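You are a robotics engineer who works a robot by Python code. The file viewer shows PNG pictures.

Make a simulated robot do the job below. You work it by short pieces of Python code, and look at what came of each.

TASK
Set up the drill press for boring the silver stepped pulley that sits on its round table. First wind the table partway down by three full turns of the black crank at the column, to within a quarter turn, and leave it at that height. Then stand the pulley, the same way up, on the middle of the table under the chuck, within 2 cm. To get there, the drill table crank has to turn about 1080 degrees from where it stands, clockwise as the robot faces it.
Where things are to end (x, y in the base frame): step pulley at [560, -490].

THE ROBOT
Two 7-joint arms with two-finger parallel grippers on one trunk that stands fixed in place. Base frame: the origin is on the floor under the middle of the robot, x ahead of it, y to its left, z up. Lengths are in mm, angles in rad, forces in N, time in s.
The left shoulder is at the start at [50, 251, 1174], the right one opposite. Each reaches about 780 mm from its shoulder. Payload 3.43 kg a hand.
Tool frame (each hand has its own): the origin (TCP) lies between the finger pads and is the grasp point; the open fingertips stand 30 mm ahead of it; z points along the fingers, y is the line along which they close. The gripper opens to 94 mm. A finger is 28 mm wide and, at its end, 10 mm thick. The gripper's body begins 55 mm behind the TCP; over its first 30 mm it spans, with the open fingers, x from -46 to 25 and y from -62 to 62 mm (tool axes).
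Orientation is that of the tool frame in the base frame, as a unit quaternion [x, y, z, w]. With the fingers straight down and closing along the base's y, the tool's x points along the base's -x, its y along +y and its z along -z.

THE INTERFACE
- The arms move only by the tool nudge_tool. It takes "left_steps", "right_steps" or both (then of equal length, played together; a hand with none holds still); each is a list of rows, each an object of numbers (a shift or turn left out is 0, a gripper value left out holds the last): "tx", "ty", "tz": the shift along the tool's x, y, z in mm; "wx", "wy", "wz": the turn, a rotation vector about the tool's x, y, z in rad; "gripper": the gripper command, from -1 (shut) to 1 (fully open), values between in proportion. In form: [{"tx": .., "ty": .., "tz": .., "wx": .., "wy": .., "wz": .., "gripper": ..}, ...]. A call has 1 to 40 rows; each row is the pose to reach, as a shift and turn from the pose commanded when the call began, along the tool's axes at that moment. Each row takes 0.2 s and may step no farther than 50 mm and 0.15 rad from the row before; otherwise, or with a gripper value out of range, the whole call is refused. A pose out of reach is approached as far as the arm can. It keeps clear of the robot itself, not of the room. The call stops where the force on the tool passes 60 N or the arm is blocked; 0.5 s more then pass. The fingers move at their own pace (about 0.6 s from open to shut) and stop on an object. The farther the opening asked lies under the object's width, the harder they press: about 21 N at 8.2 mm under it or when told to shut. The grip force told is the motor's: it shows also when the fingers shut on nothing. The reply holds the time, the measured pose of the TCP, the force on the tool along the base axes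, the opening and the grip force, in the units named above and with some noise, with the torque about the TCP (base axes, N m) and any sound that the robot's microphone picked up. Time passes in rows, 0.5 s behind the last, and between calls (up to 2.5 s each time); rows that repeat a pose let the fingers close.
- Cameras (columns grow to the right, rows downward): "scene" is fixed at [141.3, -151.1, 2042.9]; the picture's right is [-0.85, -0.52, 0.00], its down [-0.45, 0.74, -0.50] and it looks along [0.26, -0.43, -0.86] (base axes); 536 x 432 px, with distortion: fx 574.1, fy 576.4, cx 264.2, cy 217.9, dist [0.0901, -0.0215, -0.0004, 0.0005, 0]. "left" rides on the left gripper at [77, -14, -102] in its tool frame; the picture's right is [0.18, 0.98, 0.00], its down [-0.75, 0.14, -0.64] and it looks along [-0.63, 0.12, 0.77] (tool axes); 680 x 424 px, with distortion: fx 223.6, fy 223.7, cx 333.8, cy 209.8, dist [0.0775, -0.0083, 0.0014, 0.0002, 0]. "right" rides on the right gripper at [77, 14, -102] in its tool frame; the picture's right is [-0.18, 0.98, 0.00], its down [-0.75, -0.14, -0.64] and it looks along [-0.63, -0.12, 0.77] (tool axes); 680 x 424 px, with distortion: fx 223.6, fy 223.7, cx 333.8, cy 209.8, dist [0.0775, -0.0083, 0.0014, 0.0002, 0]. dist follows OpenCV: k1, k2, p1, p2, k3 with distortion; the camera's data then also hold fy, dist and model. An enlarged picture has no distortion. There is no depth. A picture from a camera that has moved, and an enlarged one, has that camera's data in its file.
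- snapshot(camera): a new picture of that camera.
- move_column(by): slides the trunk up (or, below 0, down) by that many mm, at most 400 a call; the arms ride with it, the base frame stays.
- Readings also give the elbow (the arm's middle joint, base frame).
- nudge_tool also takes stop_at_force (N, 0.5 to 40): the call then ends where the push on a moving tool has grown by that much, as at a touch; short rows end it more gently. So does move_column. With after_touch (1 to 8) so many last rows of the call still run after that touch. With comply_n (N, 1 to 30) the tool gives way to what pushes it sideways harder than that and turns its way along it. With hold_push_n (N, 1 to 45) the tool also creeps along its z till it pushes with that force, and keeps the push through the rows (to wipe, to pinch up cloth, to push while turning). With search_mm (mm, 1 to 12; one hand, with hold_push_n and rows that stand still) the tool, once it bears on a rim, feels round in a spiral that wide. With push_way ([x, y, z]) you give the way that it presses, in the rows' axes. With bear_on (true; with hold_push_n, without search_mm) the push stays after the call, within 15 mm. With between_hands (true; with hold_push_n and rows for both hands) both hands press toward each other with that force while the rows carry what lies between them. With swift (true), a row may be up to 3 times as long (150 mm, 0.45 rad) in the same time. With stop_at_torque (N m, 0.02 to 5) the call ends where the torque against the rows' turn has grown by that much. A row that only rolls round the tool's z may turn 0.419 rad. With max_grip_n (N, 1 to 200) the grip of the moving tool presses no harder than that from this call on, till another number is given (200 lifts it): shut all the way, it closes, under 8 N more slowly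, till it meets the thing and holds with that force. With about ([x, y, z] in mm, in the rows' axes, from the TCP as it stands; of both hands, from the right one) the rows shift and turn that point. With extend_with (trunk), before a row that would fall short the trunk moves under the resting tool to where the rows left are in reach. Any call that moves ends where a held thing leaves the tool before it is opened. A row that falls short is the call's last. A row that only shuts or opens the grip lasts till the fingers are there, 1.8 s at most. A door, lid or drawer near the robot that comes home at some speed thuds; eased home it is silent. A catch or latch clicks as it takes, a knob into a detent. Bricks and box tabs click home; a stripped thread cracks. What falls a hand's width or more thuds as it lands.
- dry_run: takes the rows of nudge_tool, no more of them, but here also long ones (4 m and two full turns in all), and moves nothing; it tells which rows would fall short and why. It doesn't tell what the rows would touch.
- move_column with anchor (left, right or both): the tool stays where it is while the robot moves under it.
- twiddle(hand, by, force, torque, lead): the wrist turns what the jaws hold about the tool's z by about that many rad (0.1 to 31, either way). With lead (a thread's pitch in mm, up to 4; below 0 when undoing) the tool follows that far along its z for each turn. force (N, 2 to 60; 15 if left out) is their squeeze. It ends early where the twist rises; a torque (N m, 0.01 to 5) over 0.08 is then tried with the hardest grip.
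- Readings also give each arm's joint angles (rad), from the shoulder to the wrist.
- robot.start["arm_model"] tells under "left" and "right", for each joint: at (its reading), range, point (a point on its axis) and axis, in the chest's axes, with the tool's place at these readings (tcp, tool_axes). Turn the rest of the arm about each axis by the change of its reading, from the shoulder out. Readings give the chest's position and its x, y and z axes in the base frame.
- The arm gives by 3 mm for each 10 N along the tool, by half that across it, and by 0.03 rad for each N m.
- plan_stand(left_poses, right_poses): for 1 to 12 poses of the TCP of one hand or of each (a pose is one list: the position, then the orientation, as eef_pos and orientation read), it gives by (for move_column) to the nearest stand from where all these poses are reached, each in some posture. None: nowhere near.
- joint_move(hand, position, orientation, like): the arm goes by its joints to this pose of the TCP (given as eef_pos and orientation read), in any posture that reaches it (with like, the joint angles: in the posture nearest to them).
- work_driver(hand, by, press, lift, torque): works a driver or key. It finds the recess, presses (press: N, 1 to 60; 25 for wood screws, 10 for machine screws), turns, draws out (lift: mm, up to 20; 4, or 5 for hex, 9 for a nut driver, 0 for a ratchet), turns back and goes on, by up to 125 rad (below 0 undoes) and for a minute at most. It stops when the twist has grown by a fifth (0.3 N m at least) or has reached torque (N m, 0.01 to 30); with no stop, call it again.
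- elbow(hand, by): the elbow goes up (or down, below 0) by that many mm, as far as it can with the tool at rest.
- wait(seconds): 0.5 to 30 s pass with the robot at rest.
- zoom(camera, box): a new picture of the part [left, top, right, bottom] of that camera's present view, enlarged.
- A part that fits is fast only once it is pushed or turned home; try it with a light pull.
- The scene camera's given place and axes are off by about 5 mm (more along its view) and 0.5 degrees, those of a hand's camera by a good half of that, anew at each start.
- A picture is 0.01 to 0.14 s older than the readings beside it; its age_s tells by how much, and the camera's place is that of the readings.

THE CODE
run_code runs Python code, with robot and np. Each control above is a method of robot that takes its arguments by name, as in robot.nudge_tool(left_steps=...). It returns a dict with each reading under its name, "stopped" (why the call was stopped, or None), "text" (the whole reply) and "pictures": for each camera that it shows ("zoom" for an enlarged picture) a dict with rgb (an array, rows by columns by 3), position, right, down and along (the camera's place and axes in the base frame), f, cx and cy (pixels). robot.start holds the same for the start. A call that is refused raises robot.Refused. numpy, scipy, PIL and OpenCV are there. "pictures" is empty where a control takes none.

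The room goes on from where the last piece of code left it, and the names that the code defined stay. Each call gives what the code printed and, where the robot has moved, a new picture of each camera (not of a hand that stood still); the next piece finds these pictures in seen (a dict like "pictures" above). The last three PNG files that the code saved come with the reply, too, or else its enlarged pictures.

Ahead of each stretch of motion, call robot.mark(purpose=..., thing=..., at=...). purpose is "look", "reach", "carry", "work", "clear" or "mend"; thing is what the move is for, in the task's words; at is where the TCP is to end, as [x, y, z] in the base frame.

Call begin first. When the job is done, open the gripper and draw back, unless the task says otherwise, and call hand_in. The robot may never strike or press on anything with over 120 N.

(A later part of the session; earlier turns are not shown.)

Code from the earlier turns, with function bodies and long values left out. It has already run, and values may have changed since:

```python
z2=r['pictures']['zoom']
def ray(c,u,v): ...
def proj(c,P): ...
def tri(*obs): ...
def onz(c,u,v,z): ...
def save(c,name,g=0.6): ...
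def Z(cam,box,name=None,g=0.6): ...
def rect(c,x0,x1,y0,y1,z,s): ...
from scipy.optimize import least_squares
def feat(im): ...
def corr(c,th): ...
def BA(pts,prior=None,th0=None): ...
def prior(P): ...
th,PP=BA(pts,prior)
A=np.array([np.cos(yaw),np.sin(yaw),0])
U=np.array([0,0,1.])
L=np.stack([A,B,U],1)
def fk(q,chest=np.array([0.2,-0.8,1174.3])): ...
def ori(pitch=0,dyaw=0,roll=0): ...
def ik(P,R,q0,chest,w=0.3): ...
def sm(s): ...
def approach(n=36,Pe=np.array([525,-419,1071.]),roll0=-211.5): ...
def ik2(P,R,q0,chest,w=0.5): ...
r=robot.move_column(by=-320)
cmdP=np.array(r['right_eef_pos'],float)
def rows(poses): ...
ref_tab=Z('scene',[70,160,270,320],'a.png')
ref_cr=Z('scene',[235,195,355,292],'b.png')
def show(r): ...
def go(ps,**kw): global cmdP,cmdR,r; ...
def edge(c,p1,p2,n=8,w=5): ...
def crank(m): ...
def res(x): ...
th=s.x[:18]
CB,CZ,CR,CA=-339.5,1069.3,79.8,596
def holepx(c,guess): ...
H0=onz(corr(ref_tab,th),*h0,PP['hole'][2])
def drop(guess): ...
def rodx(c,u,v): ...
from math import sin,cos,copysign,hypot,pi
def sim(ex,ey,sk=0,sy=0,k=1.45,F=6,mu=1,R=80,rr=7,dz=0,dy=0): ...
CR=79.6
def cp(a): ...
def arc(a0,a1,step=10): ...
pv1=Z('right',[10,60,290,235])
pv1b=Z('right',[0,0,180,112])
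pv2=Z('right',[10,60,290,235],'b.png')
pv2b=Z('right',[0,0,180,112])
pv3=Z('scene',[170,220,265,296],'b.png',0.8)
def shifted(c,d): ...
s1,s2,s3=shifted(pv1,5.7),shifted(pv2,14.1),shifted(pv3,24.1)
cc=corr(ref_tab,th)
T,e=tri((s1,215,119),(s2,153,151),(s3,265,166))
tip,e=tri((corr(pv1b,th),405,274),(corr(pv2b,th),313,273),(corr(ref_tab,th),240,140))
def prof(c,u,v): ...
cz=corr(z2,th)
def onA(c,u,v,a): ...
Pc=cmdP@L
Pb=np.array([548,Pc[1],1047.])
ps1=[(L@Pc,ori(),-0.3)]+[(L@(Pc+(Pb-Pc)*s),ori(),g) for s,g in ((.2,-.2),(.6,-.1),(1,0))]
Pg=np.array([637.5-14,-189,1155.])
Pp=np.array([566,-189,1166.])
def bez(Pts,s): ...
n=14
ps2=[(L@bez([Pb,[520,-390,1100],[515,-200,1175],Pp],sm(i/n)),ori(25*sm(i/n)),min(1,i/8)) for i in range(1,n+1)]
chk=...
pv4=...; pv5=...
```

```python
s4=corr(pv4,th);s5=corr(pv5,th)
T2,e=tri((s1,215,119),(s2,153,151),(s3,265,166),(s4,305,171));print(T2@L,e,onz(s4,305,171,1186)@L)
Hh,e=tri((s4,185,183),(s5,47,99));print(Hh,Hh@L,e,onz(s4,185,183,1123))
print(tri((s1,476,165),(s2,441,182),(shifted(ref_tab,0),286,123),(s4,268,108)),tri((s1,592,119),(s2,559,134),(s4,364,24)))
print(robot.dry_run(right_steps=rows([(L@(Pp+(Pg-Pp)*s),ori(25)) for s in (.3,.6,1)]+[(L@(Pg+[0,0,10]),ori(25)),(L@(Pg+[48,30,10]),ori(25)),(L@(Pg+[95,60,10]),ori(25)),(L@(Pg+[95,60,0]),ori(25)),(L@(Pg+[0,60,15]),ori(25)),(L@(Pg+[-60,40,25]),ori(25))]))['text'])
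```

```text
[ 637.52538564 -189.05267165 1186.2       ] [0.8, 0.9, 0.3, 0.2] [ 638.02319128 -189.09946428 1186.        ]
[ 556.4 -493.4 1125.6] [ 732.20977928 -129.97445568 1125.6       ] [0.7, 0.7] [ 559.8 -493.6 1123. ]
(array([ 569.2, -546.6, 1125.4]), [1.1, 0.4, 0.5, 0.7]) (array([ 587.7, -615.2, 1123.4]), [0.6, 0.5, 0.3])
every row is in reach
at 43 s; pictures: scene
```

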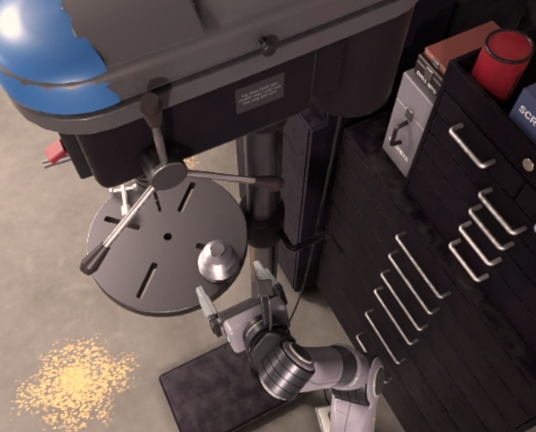

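```python
Pg=np.array([623.7,-189,1156.])
robot.mark(purpose='reach',thing='step pulley',at=[float(x) for x in L@Pg])
go([(L@(Pp+(Pg-Pp)*sm(i/6)),ori(25),1) for i in range(1,7)]+[(L@Pg,ori(25),-1)],max_grip_n=200)
gp=np.array(r['right_eef_pos'])
k1=Z('right',[220,70,460,260],'a.png',0.7);k2=Z('scene',[150,200,350,361],'b.png',0.7)
```

```text
t 46.3 stopped None pos [ 433.7 -486.2 1155.4] loc [ 623.8 -187.9 1155.4] cmd [ 623.7 -189.  1156. ] rot err [-0.002  0.002 -0.006]
 F [-0.2 -1.5 -1.1] T [-0.03  0.03  0.02] w 71.0 gf 20.7 q [2.389, 0.986, -1.272, 1.408, -2.192, 1.813, 0.576] elb [ 401. -326.  988.] chest [0.6, -0.0, 854.2]
 > right joints allow a turn about the tool's z of: [2.618, -3.665]
at 46 s; pictures: scene, right, a.png, b.png
```

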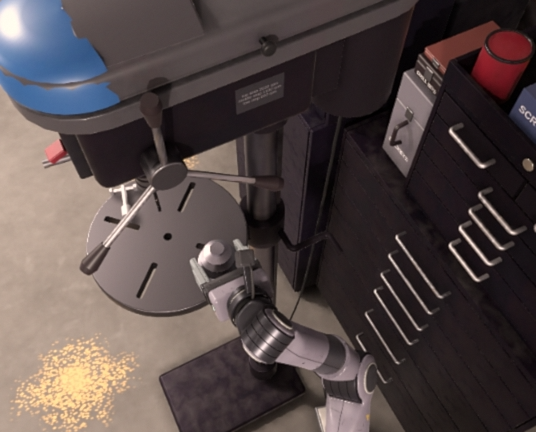

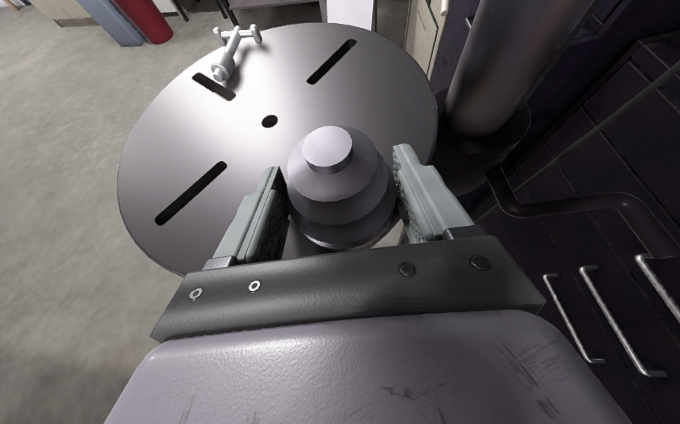

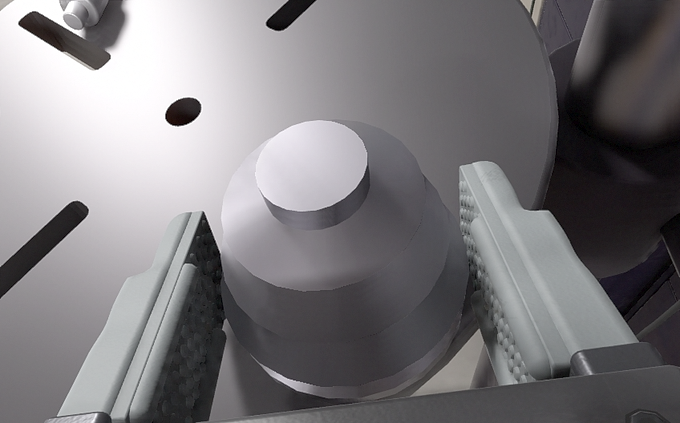

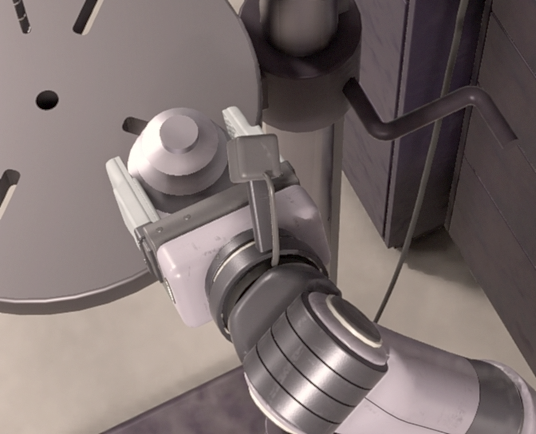

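```python
Tk=onz(corr(k1,th),312,165,1186.2)@L;off=Tk-gp@L;print(Tk,off)
tgt=np.array([557.5,-492.5,0])@L
Pt=np.array([tgt[0]-off[0],tgt[1]-off[1],1156.])
robot.mark(purpose='carry',thing='step pulley',at=[float(x) for x in L@Pt])
ps=[(L@(Pg+[0,0,4]),ori(25)),(L@(Pg+[0,0,10]),ori(25))]+[(L@(Pg+(Pt-Pg)*sm(i/10)+[0,0,13 if i<9 else 11]),ori(25)) for i in range(1,11)]
go(ps)
k3=Z('right',[220,70,460,260],'a.png',0.7);k4=Z('scene',[80,160,280,321],'b.png',0.7)
```

```text
[ 637.34107915 -189.51746313 1186.2       ] [13.5122377  -1.57144274 30.8       ]
t 49.0 stopped None pos [ 546.4 -484.  1168.8] loc [ 718.8 -127.2 1168.8] cmd [ 719.2 -127.1 1167. ] rot err [-0.002  0.002 -0.006]
 F [ 0.2 -0.2 -4. ] T [ 0.02  0.05 -0.02] w 71.0 gf 20.9 q [2.306, 0.689, -1.316, 0.89, -2.283, 1.541, 0.476] elb [ 416. -245. 1021.] chest [0.7, 0.1, 854.2]
 > right joints allow a turn about the tool's z of: [2.618, -3.491]
at 49 s; pictures: scene, right, a.png, b.png
```

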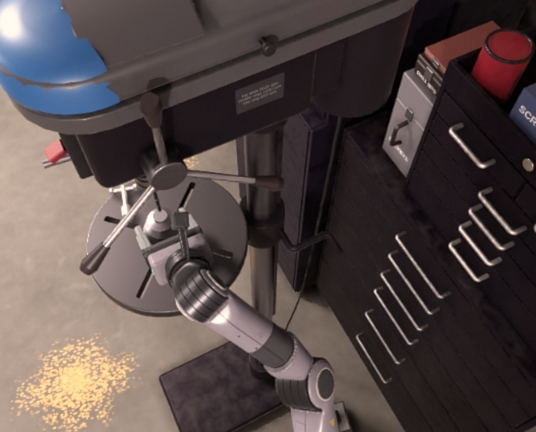

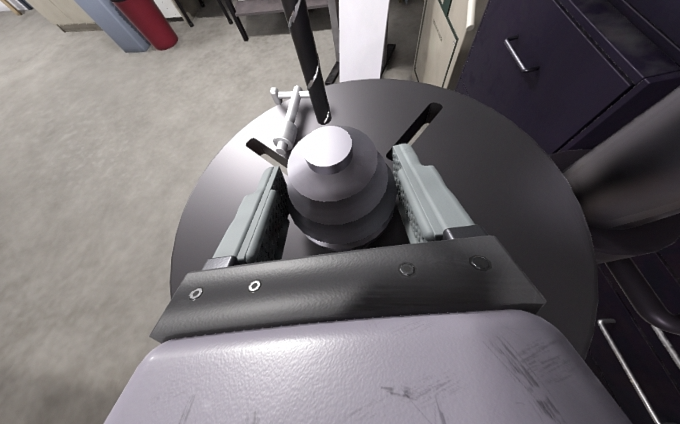

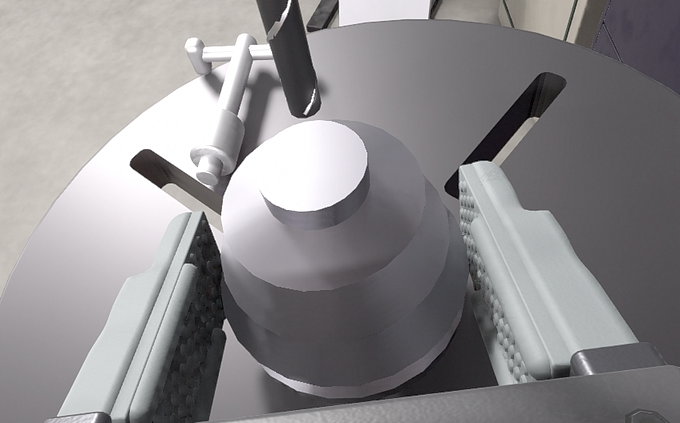

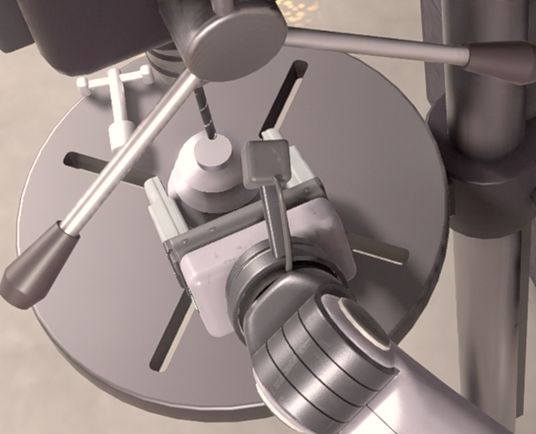

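```python
go([(L@[Pt[0],Pt[1],z],ori(25)) for z in (1163,1159,1156.5,1155,1153.5)],stop_at_force=5)
```

```text
t 50.3 stopped None pos [ 546.  -482.3 1155.2] loc [ 717.5 -125.9 1155.2] cmd [ 719.2 -127.1 1153.5] rot err [-0.001 -0.004 -0.005]
 F [ 0.   0.1 -0.5] T [-0.02 -0.03  0.  ] w 71.0 gf 21.3 q [2.278, 0.737, -1.314, 0.981, -2.281, 1.55, 0.518] elb [ 419. -255. 1007.] chest [0.5, 0.2, 854.3]
 > right joints allow a turn about the tool's z of: [2.618, -3.491]
at 50 s; pictures: scene, right
```

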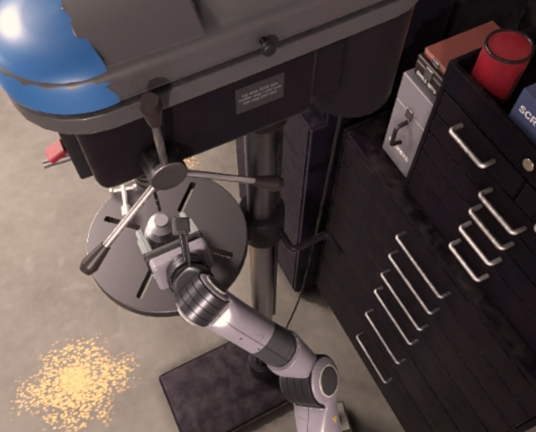

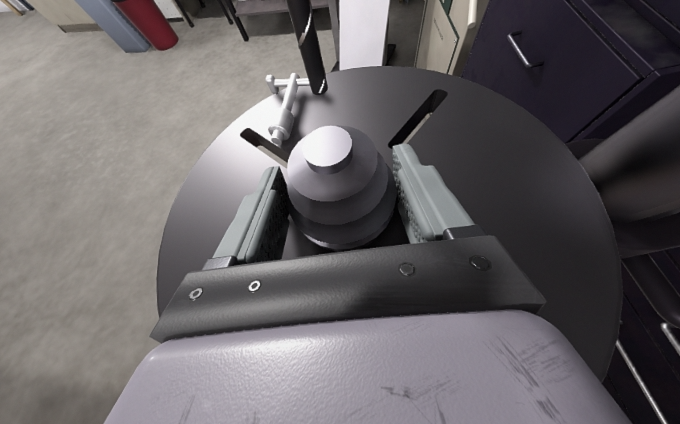

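```python
Pc=cmdP@L;Pf=np.array([565,-127,1178.])
ps=[(L@Pc,ori(25),1)]+[(L@bez([Pc,[670,-127,1174],Pf],sm(i/9)),ori(25-5*sm(max(0,(i-4)/5))),1) for i in range(1,10)]
chk=robot.dry_run(right_steps=rows(ps))['text'];print(chk)
if chk.startswith('every'):
    robot.mark(purpose='clear',thing='step pulley',at=[float(x) for x in L@Pf])
    go(ps)
    m1=Z('right',[220,0,460,150],'a.png',0.7);m2=Z('scene',[70,160,270,320],'b.png',0.7);m3=Z('scene',[235,195,355,292],'c.png')
```

```text
every row is in reach
t 53.8 stopped None pos [ 414.5 -403.8 1177.6] loc [ 564.4 -127.7 1177.6] cmd [ 565. -127. 1178.] rot err [ 0.001  0.    -0.003]
 F [-0.1  0.4 -0.4] T [-0.03  0.01 -0.03] w 94.0 gf 0.1 q [2.456, 0.874, -1.304, 1.55, -2.18, 1.913, 0.771] elb [ 396. -305. 1018.] chest [-0.3, -0.6, 854.5]
 > right joints allow a turn about the tool's z of: [2.269, -3.84]
at 54 s; pictures: scene, right, a.png, b.png, c.png
```

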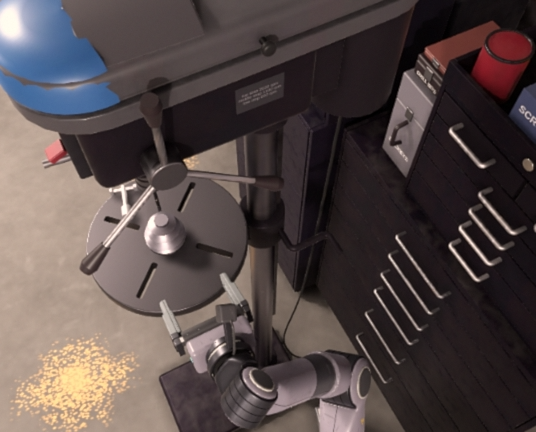

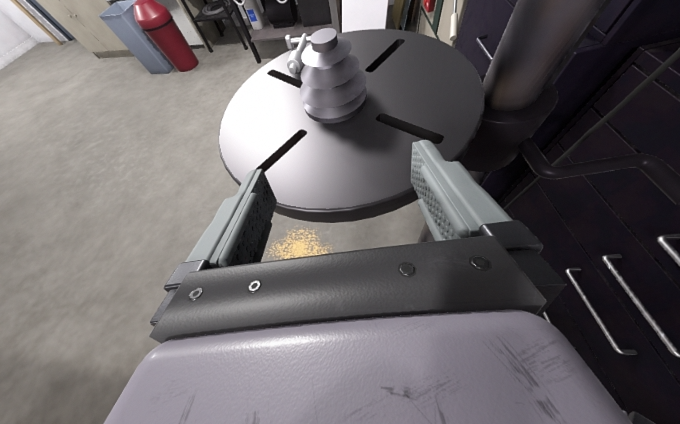

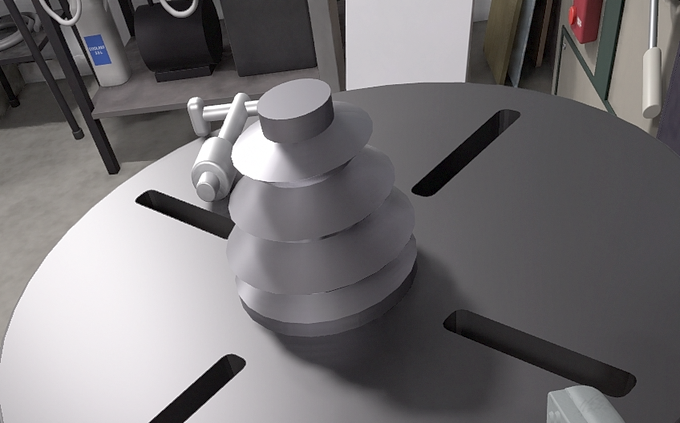

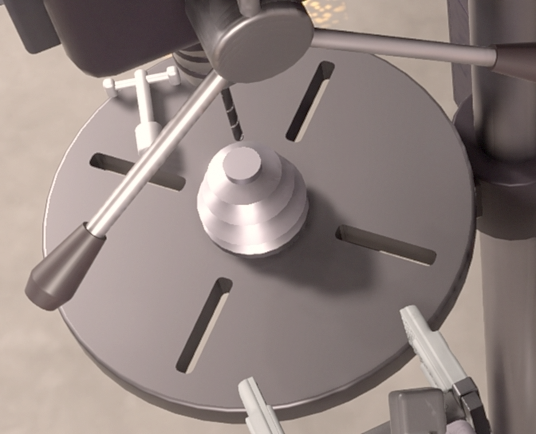

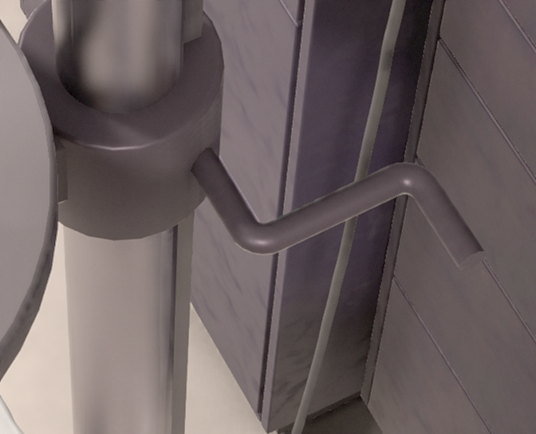

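```python
Tf,e=tri((corr(m1,th),295,99),(corr(m2,th),242,163));print(Tf,e,'off stated',np.linalg.norm(Tf[:2]-[560,-490]).round(1),'off drill',np.linalg.norm((Tf-tip)[:2]).round(1))
def ang(c,uv,d):
    cc=corr(c,th)
    s=least_squares(lambda a:proj(cc,L@[592.2,CB-CR*cos(a[0]),CZ-d-CR*sin(a[0])])[0]-uv,[0.]);return np.degrees(s.x).round(1),s.fun.round(1)
print(ang(ref_cr,[478,237],0),ang(m3,[471,259],24.1))
```

```text
[ 556.8 -490.2 1187.6] [0.2, 0.2] off stated 3.2 off drill 3.3
(array([-0.1]), array([-0.6, -0.1])) (array([-2.8]), array([0.6, 0.1]))
at 54 s; pictures: none, as the robot has not moved
```

Request:
hand_in()

```text
Handed in.
```

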